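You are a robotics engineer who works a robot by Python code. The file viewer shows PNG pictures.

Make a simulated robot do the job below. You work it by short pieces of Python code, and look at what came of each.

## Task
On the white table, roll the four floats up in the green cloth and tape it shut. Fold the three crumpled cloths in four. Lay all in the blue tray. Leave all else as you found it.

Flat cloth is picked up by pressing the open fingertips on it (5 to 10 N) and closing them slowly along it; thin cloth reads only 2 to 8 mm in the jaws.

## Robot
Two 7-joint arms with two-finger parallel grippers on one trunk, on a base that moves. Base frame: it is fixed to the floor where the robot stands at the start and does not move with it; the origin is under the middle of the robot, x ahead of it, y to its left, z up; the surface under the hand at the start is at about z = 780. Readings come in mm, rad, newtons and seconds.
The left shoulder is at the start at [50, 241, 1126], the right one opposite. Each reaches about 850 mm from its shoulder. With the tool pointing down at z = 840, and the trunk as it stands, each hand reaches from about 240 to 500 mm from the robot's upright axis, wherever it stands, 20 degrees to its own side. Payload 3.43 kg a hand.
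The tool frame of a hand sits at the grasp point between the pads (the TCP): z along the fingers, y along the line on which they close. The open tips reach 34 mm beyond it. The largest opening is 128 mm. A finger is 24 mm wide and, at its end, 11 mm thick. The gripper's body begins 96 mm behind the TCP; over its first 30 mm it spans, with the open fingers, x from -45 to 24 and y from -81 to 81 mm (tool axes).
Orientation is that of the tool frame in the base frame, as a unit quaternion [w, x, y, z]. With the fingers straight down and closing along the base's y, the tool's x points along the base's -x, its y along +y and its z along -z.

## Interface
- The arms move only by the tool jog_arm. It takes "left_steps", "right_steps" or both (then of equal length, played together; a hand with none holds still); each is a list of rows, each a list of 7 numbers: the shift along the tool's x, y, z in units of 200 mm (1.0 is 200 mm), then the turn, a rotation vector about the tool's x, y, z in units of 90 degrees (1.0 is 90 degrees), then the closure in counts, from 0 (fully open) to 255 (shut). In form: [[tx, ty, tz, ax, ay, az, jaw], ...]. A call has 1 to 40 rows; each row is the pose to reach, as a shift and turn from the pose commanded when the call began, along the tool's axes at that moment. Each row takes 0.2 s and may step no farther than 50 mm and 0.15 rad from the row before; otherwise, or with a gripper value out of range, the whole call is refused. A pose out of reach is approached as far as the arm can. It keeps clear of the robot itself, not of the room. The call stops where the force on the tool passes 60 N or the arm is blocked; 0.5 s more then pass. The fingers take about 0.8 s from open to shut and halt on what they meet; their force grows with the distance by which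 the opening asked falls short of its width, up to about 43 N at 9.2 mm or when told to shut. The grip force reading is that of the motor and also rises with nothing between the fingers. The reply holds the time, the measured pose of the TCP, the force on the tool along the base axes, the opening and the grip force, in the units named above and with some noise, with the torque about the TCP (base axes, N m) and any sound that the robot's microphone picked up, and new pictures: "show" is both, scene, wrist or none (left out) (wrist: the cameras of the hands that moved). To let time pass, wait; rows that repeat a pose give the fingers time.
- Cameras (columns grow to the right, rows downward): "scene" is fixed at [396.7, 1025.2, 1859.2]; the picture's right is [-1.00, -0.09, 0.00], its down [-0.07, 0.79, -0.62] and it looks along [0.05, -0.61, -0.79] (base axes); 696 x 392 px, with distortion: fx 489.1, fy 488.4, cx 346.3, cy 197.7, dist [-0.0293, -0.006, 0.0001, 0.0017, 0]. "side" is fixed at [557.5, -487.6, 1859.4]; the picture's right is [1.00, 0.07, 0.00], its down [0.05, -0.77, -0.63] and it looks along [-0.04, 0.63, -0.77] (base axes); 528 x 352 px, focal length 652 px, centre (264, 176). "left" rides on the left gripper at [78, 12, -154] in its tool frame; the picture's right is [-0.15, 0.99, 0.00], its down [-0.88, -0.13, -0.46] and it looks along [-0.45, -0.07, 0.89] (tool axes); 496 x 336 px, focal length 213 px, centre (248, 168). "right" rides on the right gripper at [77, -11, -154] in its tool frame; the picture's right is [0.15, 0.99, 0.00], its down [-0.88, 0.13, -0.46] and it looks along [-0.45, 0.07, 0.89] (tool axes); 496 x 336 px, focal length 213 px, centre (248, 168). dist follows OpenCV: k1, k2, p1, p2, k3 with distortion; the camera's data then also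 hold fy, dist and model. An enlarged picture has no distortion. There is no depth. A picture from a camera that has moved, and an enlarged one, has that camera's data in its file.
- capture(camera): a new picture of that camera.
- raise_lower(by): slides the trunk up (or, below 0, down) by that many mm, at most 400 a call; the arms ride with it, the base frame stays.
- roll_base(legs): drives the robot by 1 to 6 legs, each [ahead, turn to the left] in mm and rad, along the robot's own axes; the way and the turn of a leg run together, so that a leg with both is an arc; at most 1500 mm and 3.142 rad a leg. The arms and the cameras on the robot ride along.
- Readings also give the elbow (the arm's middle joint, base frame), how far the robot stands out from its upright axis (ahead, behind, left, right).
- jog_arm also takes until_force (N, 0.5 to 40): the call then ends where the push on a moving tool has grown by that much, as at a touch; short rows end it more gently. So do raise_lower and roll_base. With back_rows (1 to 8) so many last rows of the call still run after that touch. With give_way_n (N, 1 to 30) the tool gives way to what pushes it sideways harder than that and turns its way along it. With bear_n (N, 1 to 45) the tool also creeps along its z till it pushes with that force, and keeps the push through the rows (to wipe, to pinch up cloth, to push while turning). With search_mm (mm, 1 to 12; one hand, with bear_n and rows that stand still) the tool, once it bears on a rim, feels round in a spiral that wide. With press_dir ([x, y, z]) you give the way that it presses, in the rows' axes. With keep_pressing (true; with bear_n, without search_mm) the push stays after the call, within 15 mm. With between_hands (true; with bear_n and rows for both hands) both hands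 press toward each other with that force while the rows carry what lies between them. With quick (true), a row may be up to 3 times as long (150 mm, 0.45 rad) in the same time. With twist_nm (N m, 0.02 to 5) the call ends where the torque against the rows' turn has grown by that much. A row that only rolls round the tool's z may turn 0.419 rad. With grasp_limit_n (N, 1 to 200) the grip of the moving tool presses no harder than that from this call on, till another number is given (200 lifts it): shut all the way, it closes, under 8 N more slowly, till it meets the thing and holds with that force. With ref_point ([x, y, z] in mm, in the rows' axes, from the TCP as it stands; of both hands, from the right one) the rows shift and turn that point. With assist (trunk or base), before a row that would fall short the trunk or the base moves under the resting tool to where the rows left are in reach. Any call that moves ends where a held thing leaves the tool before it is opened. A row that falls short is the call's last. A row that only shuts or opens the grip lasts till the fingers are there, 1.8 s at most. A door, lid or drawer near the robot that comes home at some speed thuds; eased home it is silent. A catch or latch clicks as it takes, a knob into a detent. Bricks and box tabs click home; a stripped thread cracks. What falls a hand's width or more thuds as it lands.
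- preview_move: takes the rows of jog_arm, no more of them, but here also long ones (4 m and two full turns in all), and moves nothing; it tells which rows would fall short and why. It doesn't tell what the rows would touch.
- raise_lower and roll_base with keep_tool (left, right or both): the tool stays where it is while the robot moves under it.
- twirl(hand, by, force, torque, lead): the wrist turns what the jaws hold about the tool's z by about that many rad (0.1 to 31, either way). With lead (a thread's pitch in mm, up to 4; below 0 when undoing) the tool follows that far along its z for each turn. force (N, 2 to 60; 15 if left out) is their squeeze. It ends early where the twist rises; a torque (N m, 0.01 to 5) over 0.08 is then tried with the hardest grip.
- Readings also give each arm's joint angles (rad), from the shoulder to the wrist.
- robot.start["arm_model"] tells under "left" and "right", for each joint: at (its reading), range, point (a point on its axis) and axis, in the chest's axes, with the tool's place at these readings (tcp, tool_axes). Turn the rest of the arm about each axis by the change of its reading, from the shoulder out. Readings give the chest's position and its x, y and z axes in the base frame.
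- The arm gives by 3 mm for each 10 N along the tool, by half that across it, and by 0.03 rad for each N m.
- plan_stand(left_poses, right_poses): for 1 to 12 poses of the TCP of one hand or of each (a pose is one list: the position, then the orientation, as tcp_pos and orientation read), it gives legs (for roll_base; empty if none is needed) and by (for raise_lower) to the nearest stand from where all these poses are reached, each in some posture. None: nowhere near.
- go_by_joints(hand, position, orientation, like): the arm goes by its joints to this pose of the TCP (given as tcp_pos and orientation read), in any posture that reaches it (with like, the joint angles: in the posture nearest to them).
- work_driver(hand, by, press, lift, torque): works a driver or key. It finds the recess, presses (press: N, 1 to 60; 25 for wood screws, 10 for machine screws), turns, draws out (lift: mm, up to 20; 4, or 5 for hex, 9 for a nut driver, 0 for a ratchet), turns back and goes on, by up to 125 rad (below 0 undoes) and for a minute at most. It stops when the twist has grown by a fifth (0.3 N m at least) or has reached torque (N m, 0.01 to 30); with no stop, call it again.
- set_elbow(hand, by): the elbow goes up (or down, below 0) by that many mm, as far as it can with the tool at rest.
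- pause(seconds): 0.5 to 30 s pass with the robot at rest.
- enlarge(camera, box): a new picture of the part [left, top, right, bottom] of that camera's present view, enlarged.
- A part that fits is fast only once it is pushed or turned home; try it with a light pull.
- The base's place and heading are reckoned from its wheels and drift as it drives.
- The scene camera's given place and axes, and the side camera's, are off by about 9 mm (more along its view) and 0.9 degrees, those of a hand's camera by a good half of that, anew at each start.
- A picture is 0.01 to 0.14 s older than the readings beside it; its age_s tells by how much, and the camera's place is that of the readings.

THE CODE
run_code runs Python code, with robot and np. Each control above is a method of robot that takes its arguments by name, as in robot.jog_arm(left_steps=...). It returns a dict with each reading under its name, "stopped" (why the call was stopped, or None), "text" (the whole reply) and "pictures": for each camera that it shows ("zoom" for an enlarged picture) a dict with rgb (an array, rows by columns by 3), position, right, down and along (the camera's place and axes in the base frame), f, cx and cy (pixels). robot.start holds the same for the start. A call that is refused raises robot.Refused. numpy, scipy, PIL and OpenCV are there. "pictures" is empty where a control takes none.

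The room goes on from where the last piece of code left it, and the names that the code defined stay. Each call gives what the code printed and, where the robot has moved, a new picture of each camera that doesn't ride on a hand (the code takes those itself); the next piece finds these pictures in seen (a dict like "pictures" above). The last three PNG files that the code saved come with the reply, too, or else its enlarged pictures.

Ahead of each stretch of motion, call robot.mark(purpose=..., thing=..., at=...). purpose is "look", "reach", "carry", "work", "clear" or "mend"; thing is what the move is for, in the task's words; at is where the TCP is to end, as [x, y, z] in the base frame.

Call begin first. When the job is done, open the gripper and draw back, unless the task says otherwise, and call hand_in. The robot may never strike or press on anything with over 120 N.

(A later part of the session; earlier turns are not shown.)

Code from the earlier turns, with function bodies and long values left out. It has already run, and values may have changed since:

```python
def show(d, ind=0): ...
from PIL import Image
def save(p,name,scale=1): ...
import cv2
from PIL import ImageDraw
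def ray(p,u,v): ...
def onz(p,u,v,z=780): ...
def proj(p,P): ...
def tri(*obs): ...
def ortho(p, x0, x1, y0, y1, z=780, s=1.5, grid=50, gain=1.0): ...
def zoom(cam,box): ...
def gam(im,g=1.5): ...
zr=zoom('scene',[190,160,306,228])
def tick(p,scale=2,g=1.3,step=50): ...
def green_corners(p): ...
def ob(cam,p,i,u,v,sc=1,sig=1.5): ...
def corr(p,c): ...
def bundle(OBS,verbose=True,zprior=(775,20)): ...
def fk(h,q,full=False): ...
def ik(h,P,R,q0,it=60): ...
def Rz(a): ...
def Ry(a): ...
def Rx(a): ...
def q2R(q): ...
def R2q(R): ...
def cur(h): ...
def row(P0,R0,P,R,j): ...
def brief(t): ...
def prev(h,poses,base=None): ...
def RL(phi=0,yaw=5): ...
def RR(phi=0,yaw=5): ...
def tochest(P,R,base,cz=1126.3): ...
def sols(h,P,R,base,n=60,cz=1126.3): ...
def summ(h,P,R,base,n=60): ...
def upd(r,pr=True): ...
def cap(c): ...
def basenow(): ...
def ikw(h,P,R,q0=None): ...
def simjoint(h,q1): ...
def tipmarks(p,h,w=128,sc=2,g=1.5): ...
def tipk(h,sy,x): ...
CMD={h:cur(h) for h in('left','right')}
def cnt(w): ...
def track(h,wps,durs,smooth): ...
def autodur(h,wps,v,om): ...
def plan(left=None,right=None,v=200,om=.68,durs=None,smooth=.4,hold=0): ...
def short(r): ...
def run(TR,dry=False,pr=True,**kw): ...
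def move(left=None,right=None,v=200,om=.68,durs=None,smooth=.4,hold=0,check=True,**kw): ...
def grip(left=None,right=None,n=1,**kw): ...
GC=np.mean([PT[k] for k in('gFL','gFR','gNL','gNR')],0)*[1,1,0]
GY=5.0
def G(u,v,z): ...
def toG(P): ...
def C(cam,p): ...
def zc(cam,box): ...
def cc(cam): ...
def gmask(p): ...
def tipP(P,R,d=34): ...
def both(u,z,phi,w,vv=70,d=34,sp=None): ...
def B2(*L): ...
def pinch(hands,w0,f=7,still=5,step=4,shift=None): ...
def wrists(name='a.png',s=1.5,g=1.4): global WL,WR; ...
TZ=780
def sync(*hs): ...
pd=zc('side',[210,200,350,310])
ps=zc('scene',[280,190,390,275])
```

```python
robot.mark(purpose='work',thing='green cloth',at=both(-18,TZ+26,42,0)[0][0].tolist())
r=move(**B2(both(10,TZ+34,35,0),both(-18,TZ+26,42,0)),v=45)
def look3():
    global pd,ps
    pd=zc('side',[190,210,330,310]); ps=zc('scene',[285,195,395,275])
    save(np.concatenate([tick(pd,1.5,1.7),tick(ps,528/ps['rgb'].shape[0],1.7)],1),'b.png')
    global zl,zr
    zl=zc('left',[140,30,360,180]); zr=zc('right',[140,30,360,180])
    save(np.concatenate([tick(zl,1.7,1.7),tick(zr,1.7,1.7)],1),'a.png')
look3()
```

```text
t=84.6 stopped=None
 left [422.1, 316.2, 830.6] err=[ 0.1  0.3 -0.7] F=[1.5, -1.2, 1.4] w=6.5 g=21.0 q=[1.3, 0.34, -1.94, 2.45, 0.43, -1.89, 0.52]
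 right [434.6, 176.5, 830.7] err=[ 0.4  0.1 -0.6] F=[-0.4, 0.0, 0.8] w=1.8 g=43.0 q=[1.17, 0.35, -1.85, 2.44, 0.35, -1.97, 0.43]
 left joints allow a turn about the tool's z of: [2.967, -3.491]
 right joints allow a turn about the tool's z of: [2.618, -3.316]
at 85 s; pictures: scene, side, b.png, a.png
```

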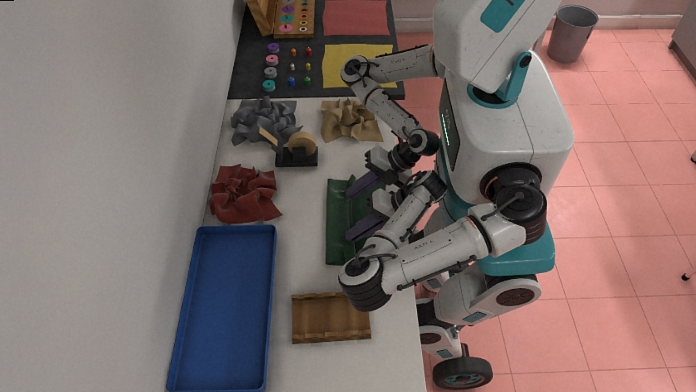

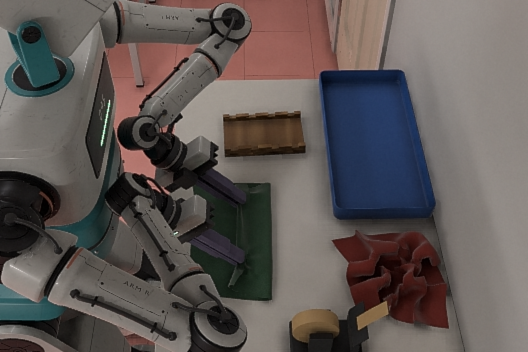

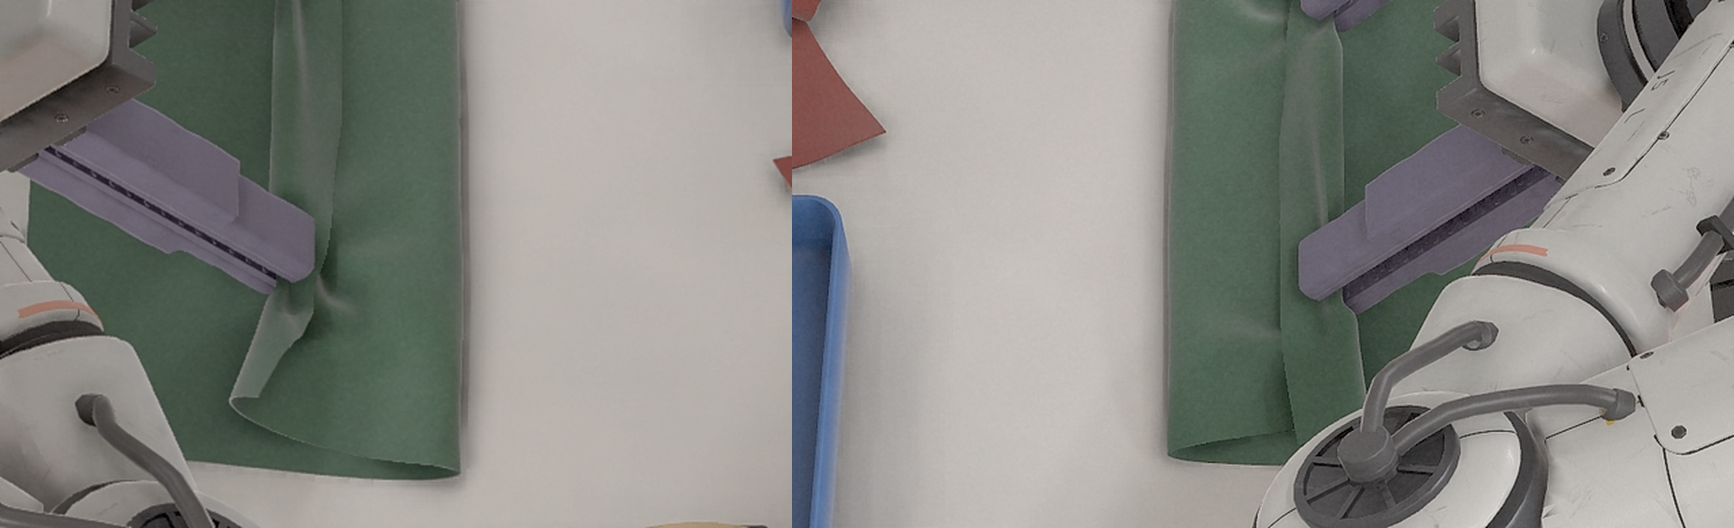

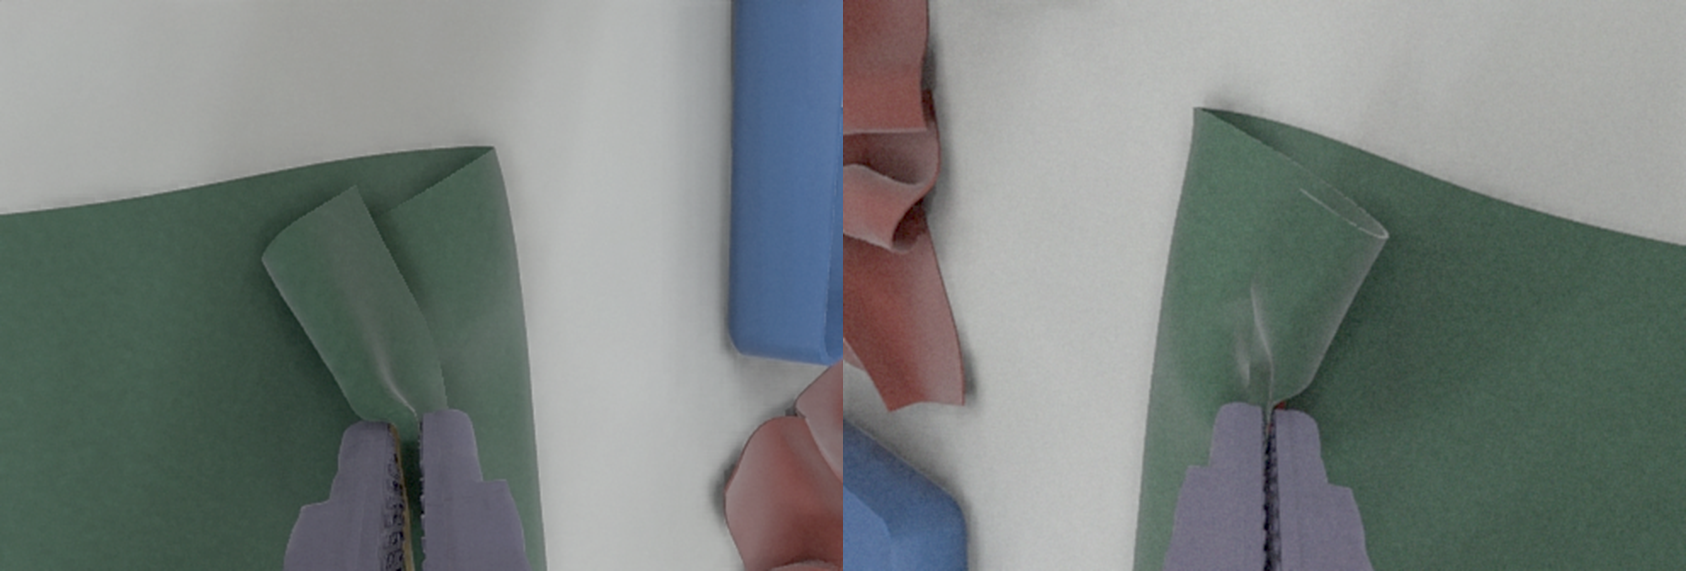

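```python
s2=528/ps['rgb'].shape[0]
for nm,a,b in [('fold mid',(462,100),(1170-792,150))]:
    print(toG(onz(pd,a[0]/1.5,a[1]/1.5,792)),toG(onz(ps,b[0]/s2,b[1]/s2,792)))
print('apex R end',toG(tri((pd,231/1.5,402/1.5),(zr,(1387-843)/1.7,237/1.7))[0]))
print('corner R',toG(tri((pd,261/1.5,397/1.5),(zr,(1298-843)/1.7,189/1.7))[0]))
print('fold R',toG(tri((pd,459/1.5,473/1.5),(zr,(1195-843)/1.7,108/1.7))[0]))
for z in(800,810): print('apex mid',toG(onz(pd,273/1.5,80/1.5,z)),'edge mid',toG(onz(pd,343/1.5,80/1.5,z)),toG(onz(ps,(1343-792)/s2,130/s2,z)),toG(onz(ps,(1282-792)/s2,130/s2,z)))
save(tick(zoom('left',[210,100,290,170]),2,1.7),'c.png')
```

```text
[ 44.31   8.23 792.  ] [ 43.77  -2.18 792.  ]
apex R end [ -39.58 -128.33  803.11]
corner R [ -27.9  -135.89  820.49]
fold R [  40.69 -147.19  786.53]
apex mid [-27.17  12.67 800.  ] edge mid [ -0.69  12.36 800.  ] [-26.61  -5.57 800.  ] [ -1.87  -5.86 800.  ]
apex mid [-26.7    5.54 810.  ] edge mid [ -0.47   5.22 810.  ] [-26.41   1.77 810.  ] [ -1.91   1.48 810.  ]
at 85 s; pictures: c.png
```

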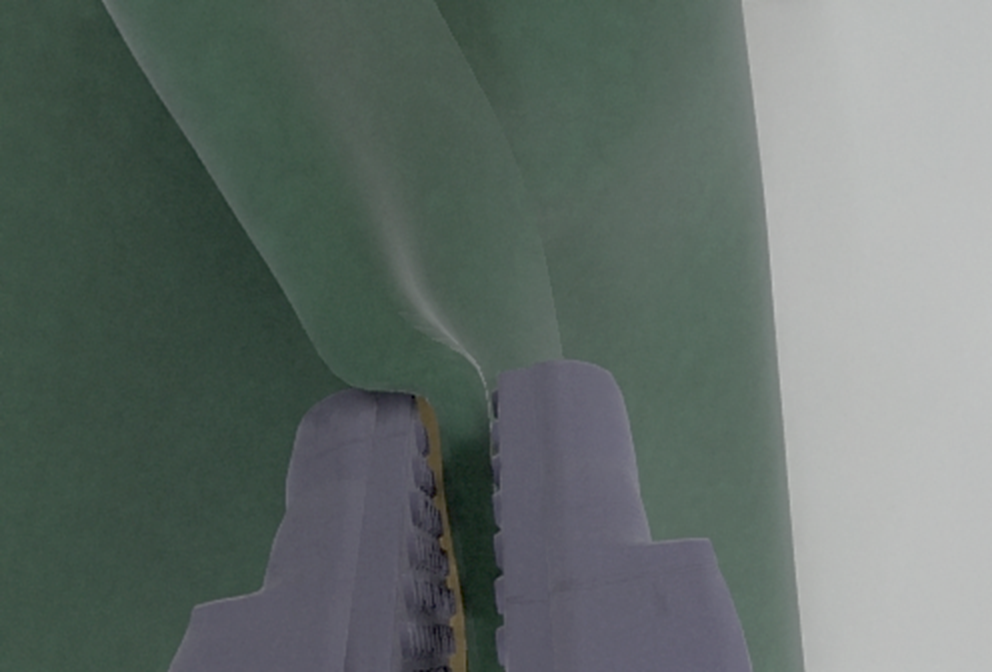

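```python
robot.mark(purpose='clear',thing='green cloth',at=both(-35,TZ+45,35,0)[0][0].tolist())
r=grip(left=22,right=22,pr=False)
robot.mark(purpose='reach',thing='bundle of floats',at=both(8,TZ+58,0,0,62)[0][0].tolist())
r=move(**B2(both(-40,TZ+45,38,30),both(-15,TZ+62,18,65,66),both(8,TZ+58,0,92,62)),v=80)
look3()
```

```text
t=87.9 stopped=None
 left [471.2, 312.7, 871.9] err=[-0.1  0.5 -0.1] F=[1.2, 1.1, 0.9] w=92.2 g=0.1 q=[1.5, 0.46, -1.55, 1.93, 1.51, -1.58, -0.11]
 right [481.7, 188.0, 872.2] err=[-0.4 -0.6  0.2] F=[-2.0, 0.4, -0.4] w=91.8 g=0.1 q=[1.41, 0.45, -1.46, 1.94, 1.44, -1.66, -0.09]
 left joints allow a turn about the tool's z of: [2.793, -3.142]
 right joints allow a turn about the tool's z of: [3.142, -2.793]
at 88 s; pictures: scene, side, b.png, a.png
```

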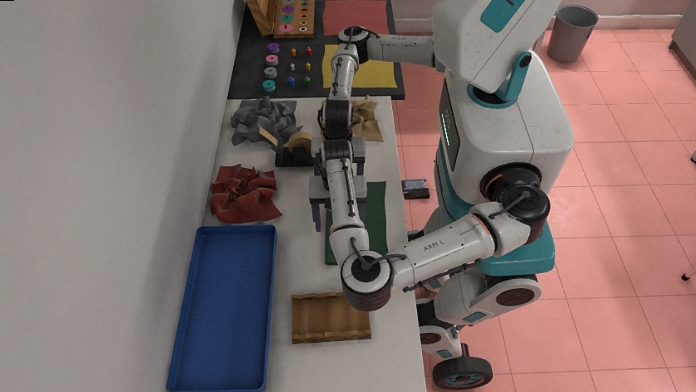

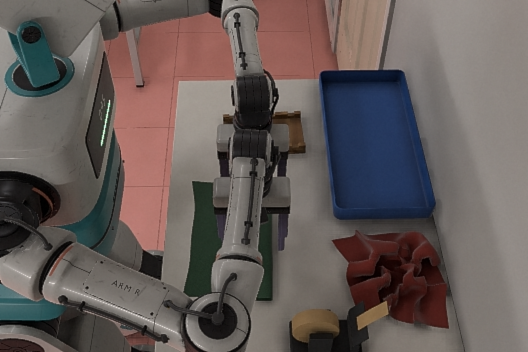

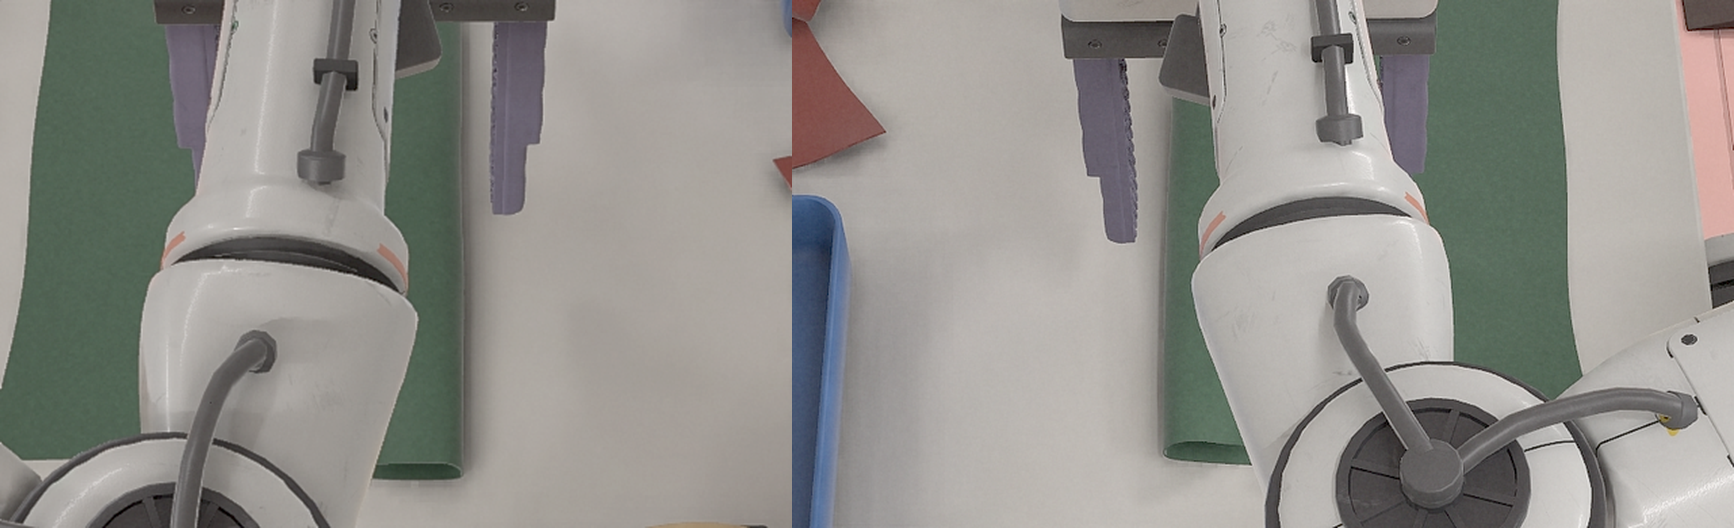

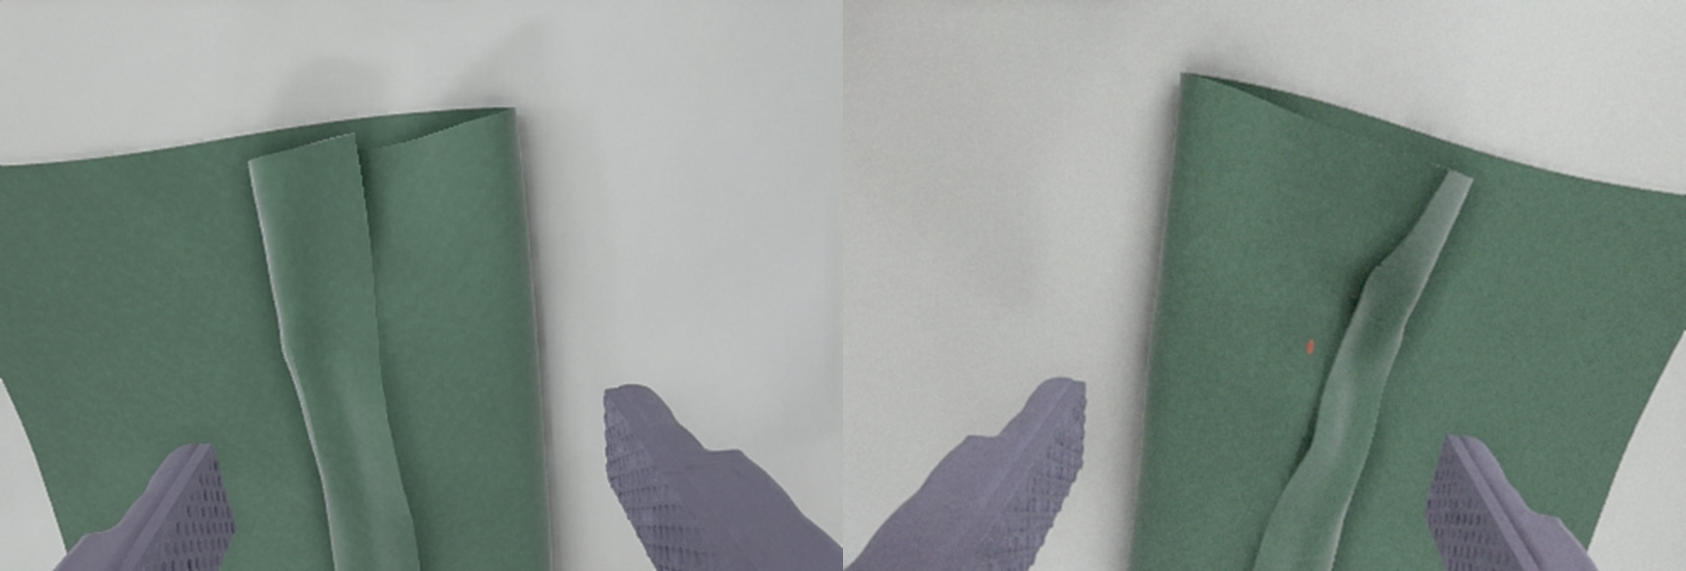

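```python
def gortho(p,u0,u1,v0,v1,z,s=3,grid=20,gain=1.7,F=None):
    # right = +u, up = +v (as the side camera sees it)
    W=int((u1-u0)*s); H=int((v1-v0)*s)
    U,V=np.meshgrid(u0+(np.arange(W)+.5)/s,v1-(np.arange(H)+.5)/s)
    P=np.stack([U,V,np.full_like(U,z)],-1)@Rz(GY).T+GC
    uv=proj(p,P).astype(np.float32)
    im=Image.fromarray(gam(cv2.remap(p['rgb'],uv[...,0]-.5,uv[...,1]-.5,cv2.INTER_CUBIC),gain)); d=ImageDraw.Draw(im,'RGBA')
    for u in range(int(np.ceil(u0/grid))*grid,int(u1)+1,grid):
        d.line([((u-u0)*s,0),((u-u0)*s,H)],fill=(255,255,255,55)); d.text(((u-u0)*s+2,1),str(u),fill=(255,255,0,255))
    for v in range(int(np.ceil(v0/grid))*grid,int(v1)+1,grid):
        d.line([(0,(v1-v)*s),(W,(v1-v)*s)],fill=(255,255,255,55)); d.text((2,(v1-v)*s+1),str(v),fill=(255,255,0,255))
    return np.array(im)
WL=cc('left'); WR=cc('right')
save(np.concatenate([gortho(WL,-140,80,-160,160,795),gortho(WR,-140,80,-160,160,795)],1),'a.png')
print(toG(onz(zr,(1311-843)/1.7,347/1.7,790)))
```

```text
[ -4.46 -79.84 790.  ]
at 88 s; pictures: a.png
```

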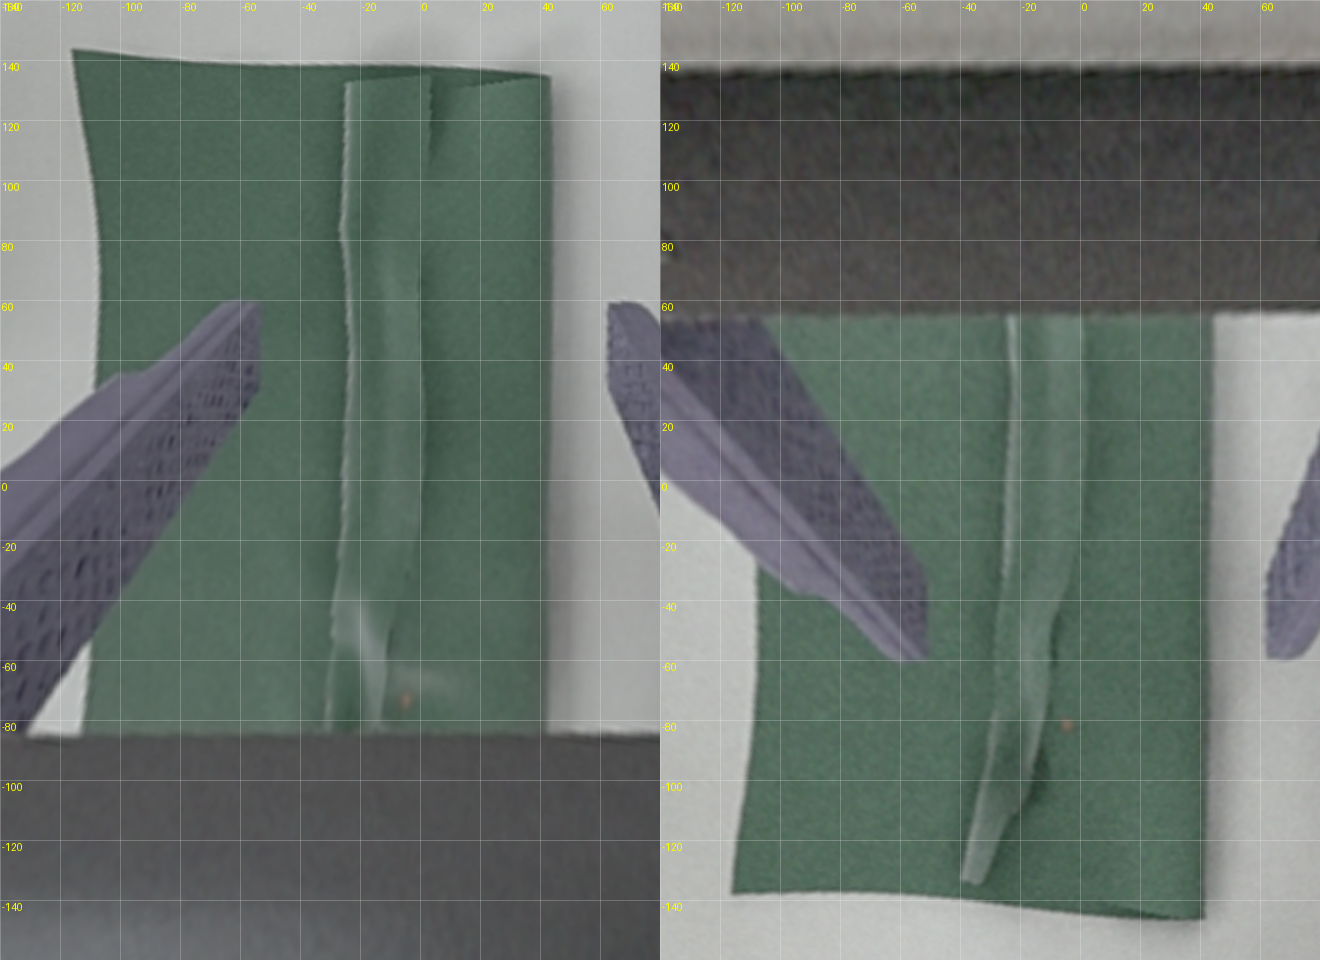

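```python
def LR(ul,ur,z,phi,w,vv=62,d=34,sp=None):
    return both(ul,z,phi,w,vv,d,sp)[0],both(ur,z,phi,w,vv,d,sp)[1]
robot.mark(purpose='work',thing='green cloth',at=both(8,TZ+7,0,92,62)[0][0].tolist())
r=move(**B2(LR(66,58,TZ+34,0,92,sp=90),LR(64,56,TZ+19.5,0,92,sp=40),LR(22,20,TZ+19.5,0,92,sp=35),LR(8,8,TZ+7,0,92,sp=30)),smooth=.2)
look3()
```

```text
t=91.5 stopped=None
 left [471.5, 313.0, 820.2] err=[ 0.2  0.8 -0.8] F=[0.9, 1.8, 1.0] w=92.2 g=0.0 q=[1.42, 0.45, -1.63, 1.91, 1.4, -1.5, -0.12]
 right [482.3, 188.1, 820.6] err=[ 0.2 -0.5 -0.4] F=[1.1, -0.2, -0.2] w=91.8 g=0.0 q=[1.33, 0.45, -1.53, 1.92, 1.34, -1.58, -0.1]
 left joints allow a turn about the tool's z of: [2.793, -3.142]
 right joints allow a turn about the tool's z of: [3.316, -2.793]
at 92 s; pictures: scene, side, b.png, a.png
```

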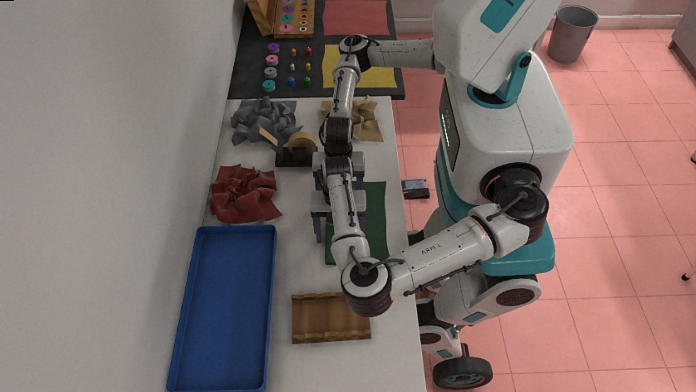

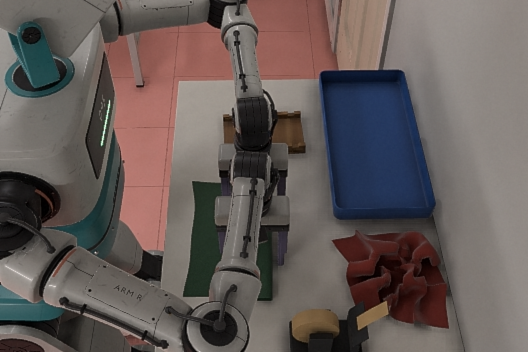

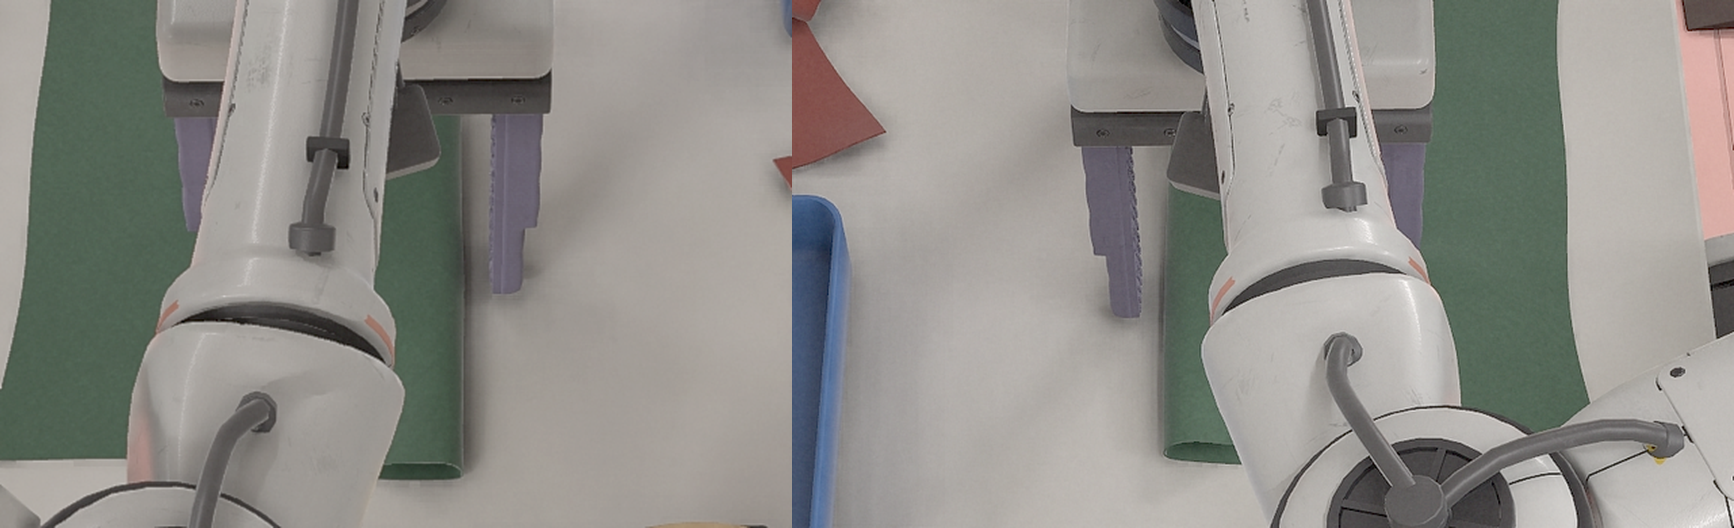

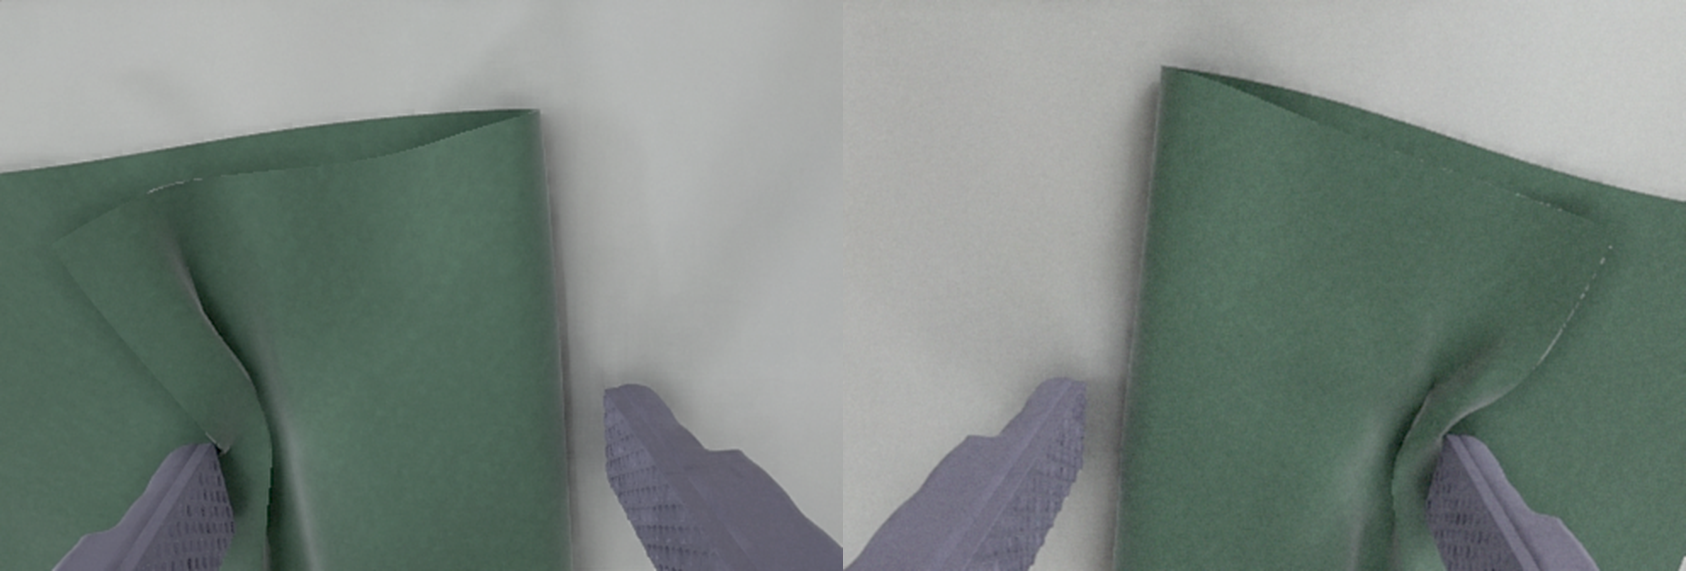

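```python
robot.mark(purpose='work',thing='bundle of floats',at=both(26,TZ+4.5,0,0,62)[0][0].tolist())
r=move(**B2(both(10,TZ+4.8,0,80,62),both(26,TZ+4.8,0,33,62)),durs=[.4,1.6],smooth=.2,hold=3,grasp_limit_n=10)
look3()
```

```text
t=94.8 stopped=None
 left [489.3, 314.8, 818.8] err=[ 0.1  1.1 -0. ] F=[0.6, 1.2, 0.7] w=46.2 g=0.0 q=[1.42, 0.44, -1.62, 1.84, 1.4, -1.49, -0.18]
 right [500.4, 190.2, 818.3] err=[ 0.4 -0.  -0.5] F=[-2.4, 0.8, 0.0] w=46.8 g=0.0 q=[1.33, 0.44, -1.52, 1.84, 1.34, -1.57, -0.16]
 left_mean force: [0.64, 1.12, 0.69]
 right_mean force: [-2.29, 0.82, -0.06]
 left joints allow a turn about the tool's z of: [2.793, -3.316]
 right joints allow a turn about the tool's z of: [3.316, -2.793]
at 96 s; pictures: scene, side, b.png, a.png
```

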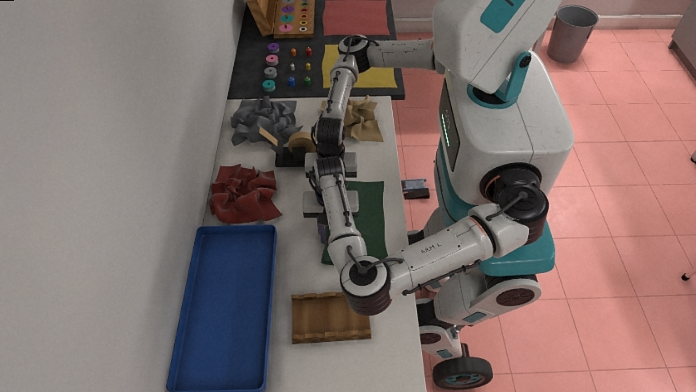

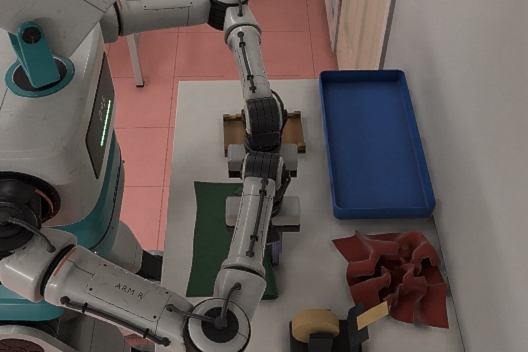

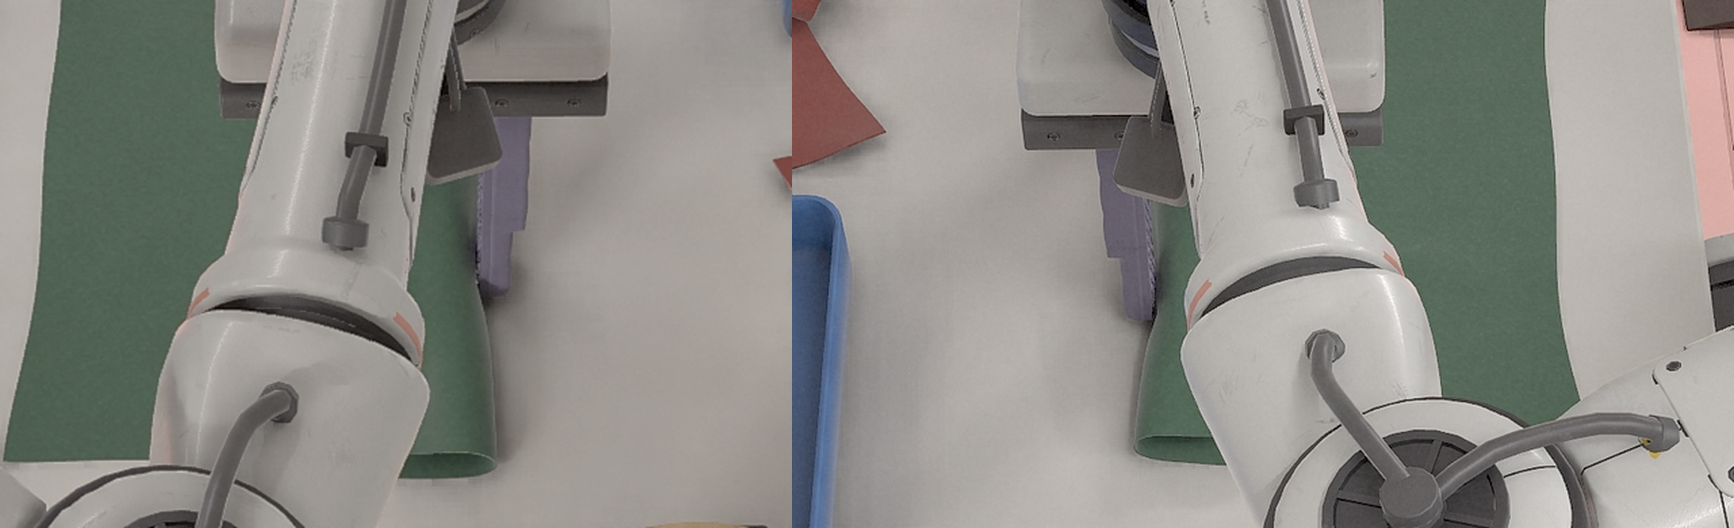

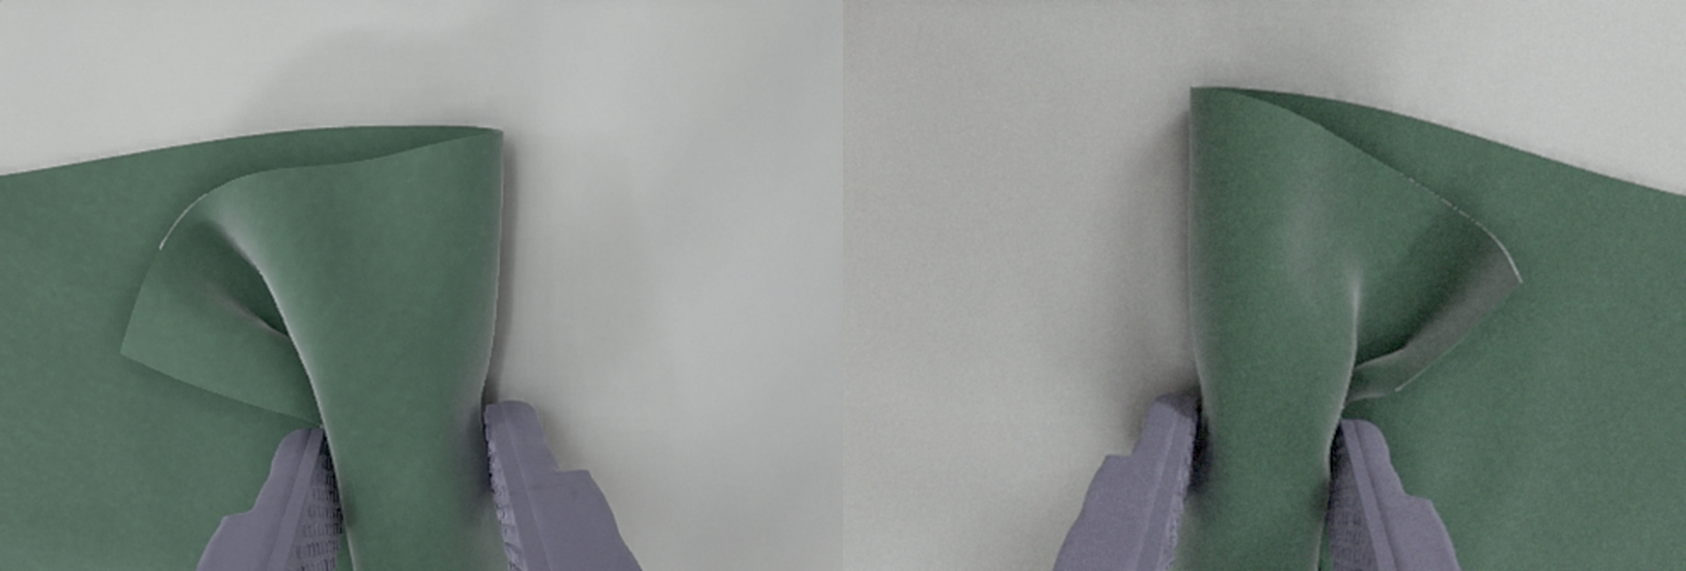

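```python
r=robot.capture(camera='left'); print(r['text'], [k for k in r])
WL=cc('left'); WR=cc('right')
save(np.concatenate([gortho(WL,-140,80,-160,160,800),gortho(WR,-140,80,-160,160,800)],1),'a.png')
```

```text
taken ['stopped', 'text', 'taken', 'pictures']
at 98 s; pictures: a.png
```

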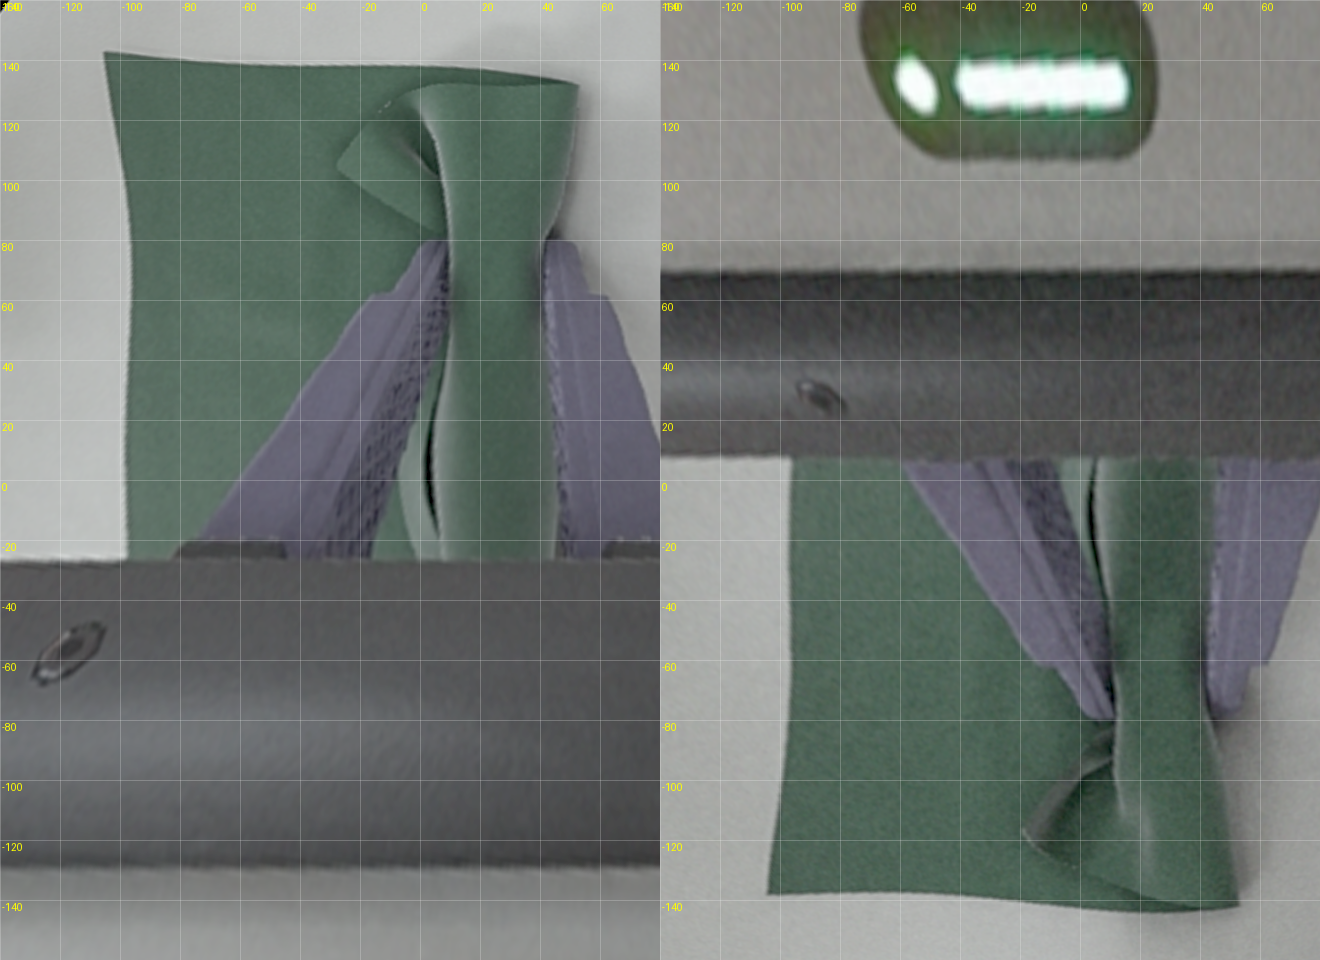

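```python
r=upd(robot.pause(seconds=.5),False); print(short(r))
pd=zc('side',[230,260,300,307]); ps=zc('scene',[305,235,365,270])
save(np.concatenate([tick(pd,1.5,1.8),tick(ps,528/ps['rgb'].shape[0],1.8)],1),'b.png')
# bundle centre 13 mm up the pads -> 21 mm beyond the TCP
for uu in (60,80,100):
  for ph in (65,75):
    TR=plan(**B2(both(uu-20,TZ+26,25,33,62,21),both(uu,TZ+32,ph,33,62,21),both(uu,TZ+32,0,33,62,21),both(uu,TZ+32,-25,33,62,21)))
    print(uu,ph,run(TR,dry=True))
```

```text
t=98.1 stopped=None
 left [488.9, 314.5, 818.5] err=[-0.3  0.8 -0.3] F=[0.9, -0.1, 1.1] w=33.0 g=0.1 q=[1.41, 0.44, -1.62, 1.84, 1.4, -1.49, -0.17]
 right [500.4, 190.2, 818.5] err=[ 0.4 -0.  -0.3] F=[-0.8, -0.7, 1.1] w=32.8 g=0.0 q=[1.33, 0.44, -1.52, 1.84, 1.34, -1.57, -0.16]
 left_mean force: [0.92, -0.12, 1.05]
 right_mean force: [-0.75, -0.74, 1.08]
60 65 every row is in reach
60 75 every row is in reach
80 65 every row is in reach
80 75 every row is in reach
100 65 every row is in reach
100 75 every row is in reach
at 98 s; pictures: scene, side, b.png
```

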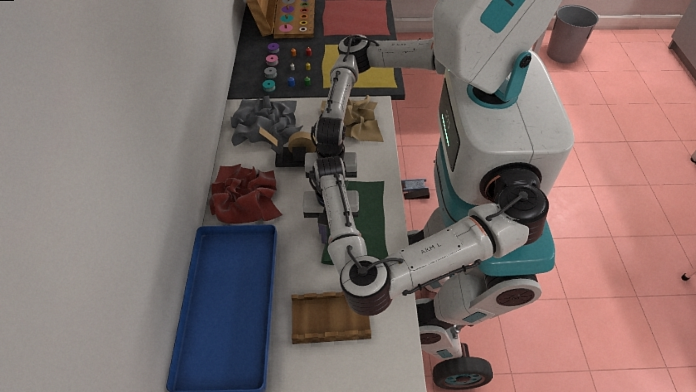

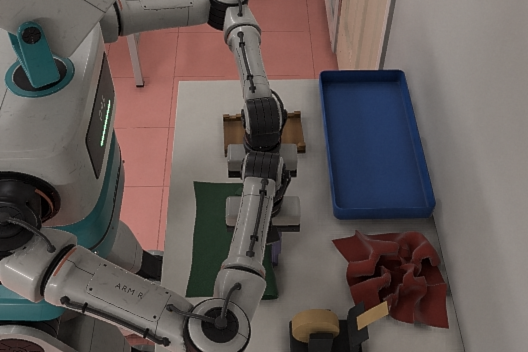

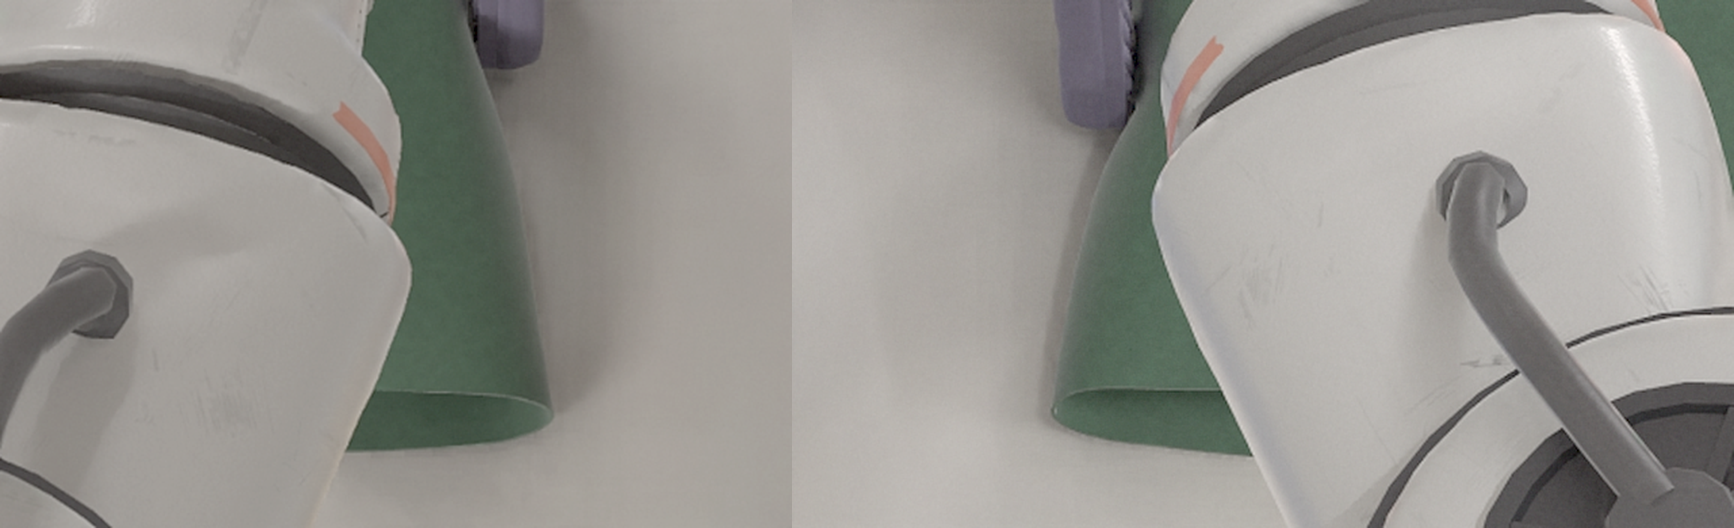

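```python
r=grip(left=26,right=26,n=2,grasp_limit_n=10)
look3()
```

```text
t=99.8 stopped=stopped in row 1 (left hand): the held thing left the tool; the commanded pose is now the measured one
 left [493.2, 315.0, 820.6] err=[0. 0. 0.] F=[3.6, 1.3, 2.9] w=25.5 g=3.9 q=[1.42, 0.44, -1.62, 1.84, 1.39, -1.49, -0.17]
 right [504.8, 190.3, 819.4] err=[0. 0. 0.] F=[2.5, -0.6, 0.1] w=25.5 g=4.9 q=[1.33, 0.44, -1.52, 1.84, 1.33, -1.57, -0.15]
 left_mean force: [2.29, 0.2, 1.89]
 right_mean force: [0.63, -0.51, 1.02]
 left joints allow a turn about the tool's z of: [2.793, -3.316]
 right joints allow a turn about the tool's z of: [3.316, -2.793]
 stopped in row 1 (left hand): the held thing left the tool; the commanded pose is now the measured one
at 101 s; pictures: scene, side, b.png, a.png
```

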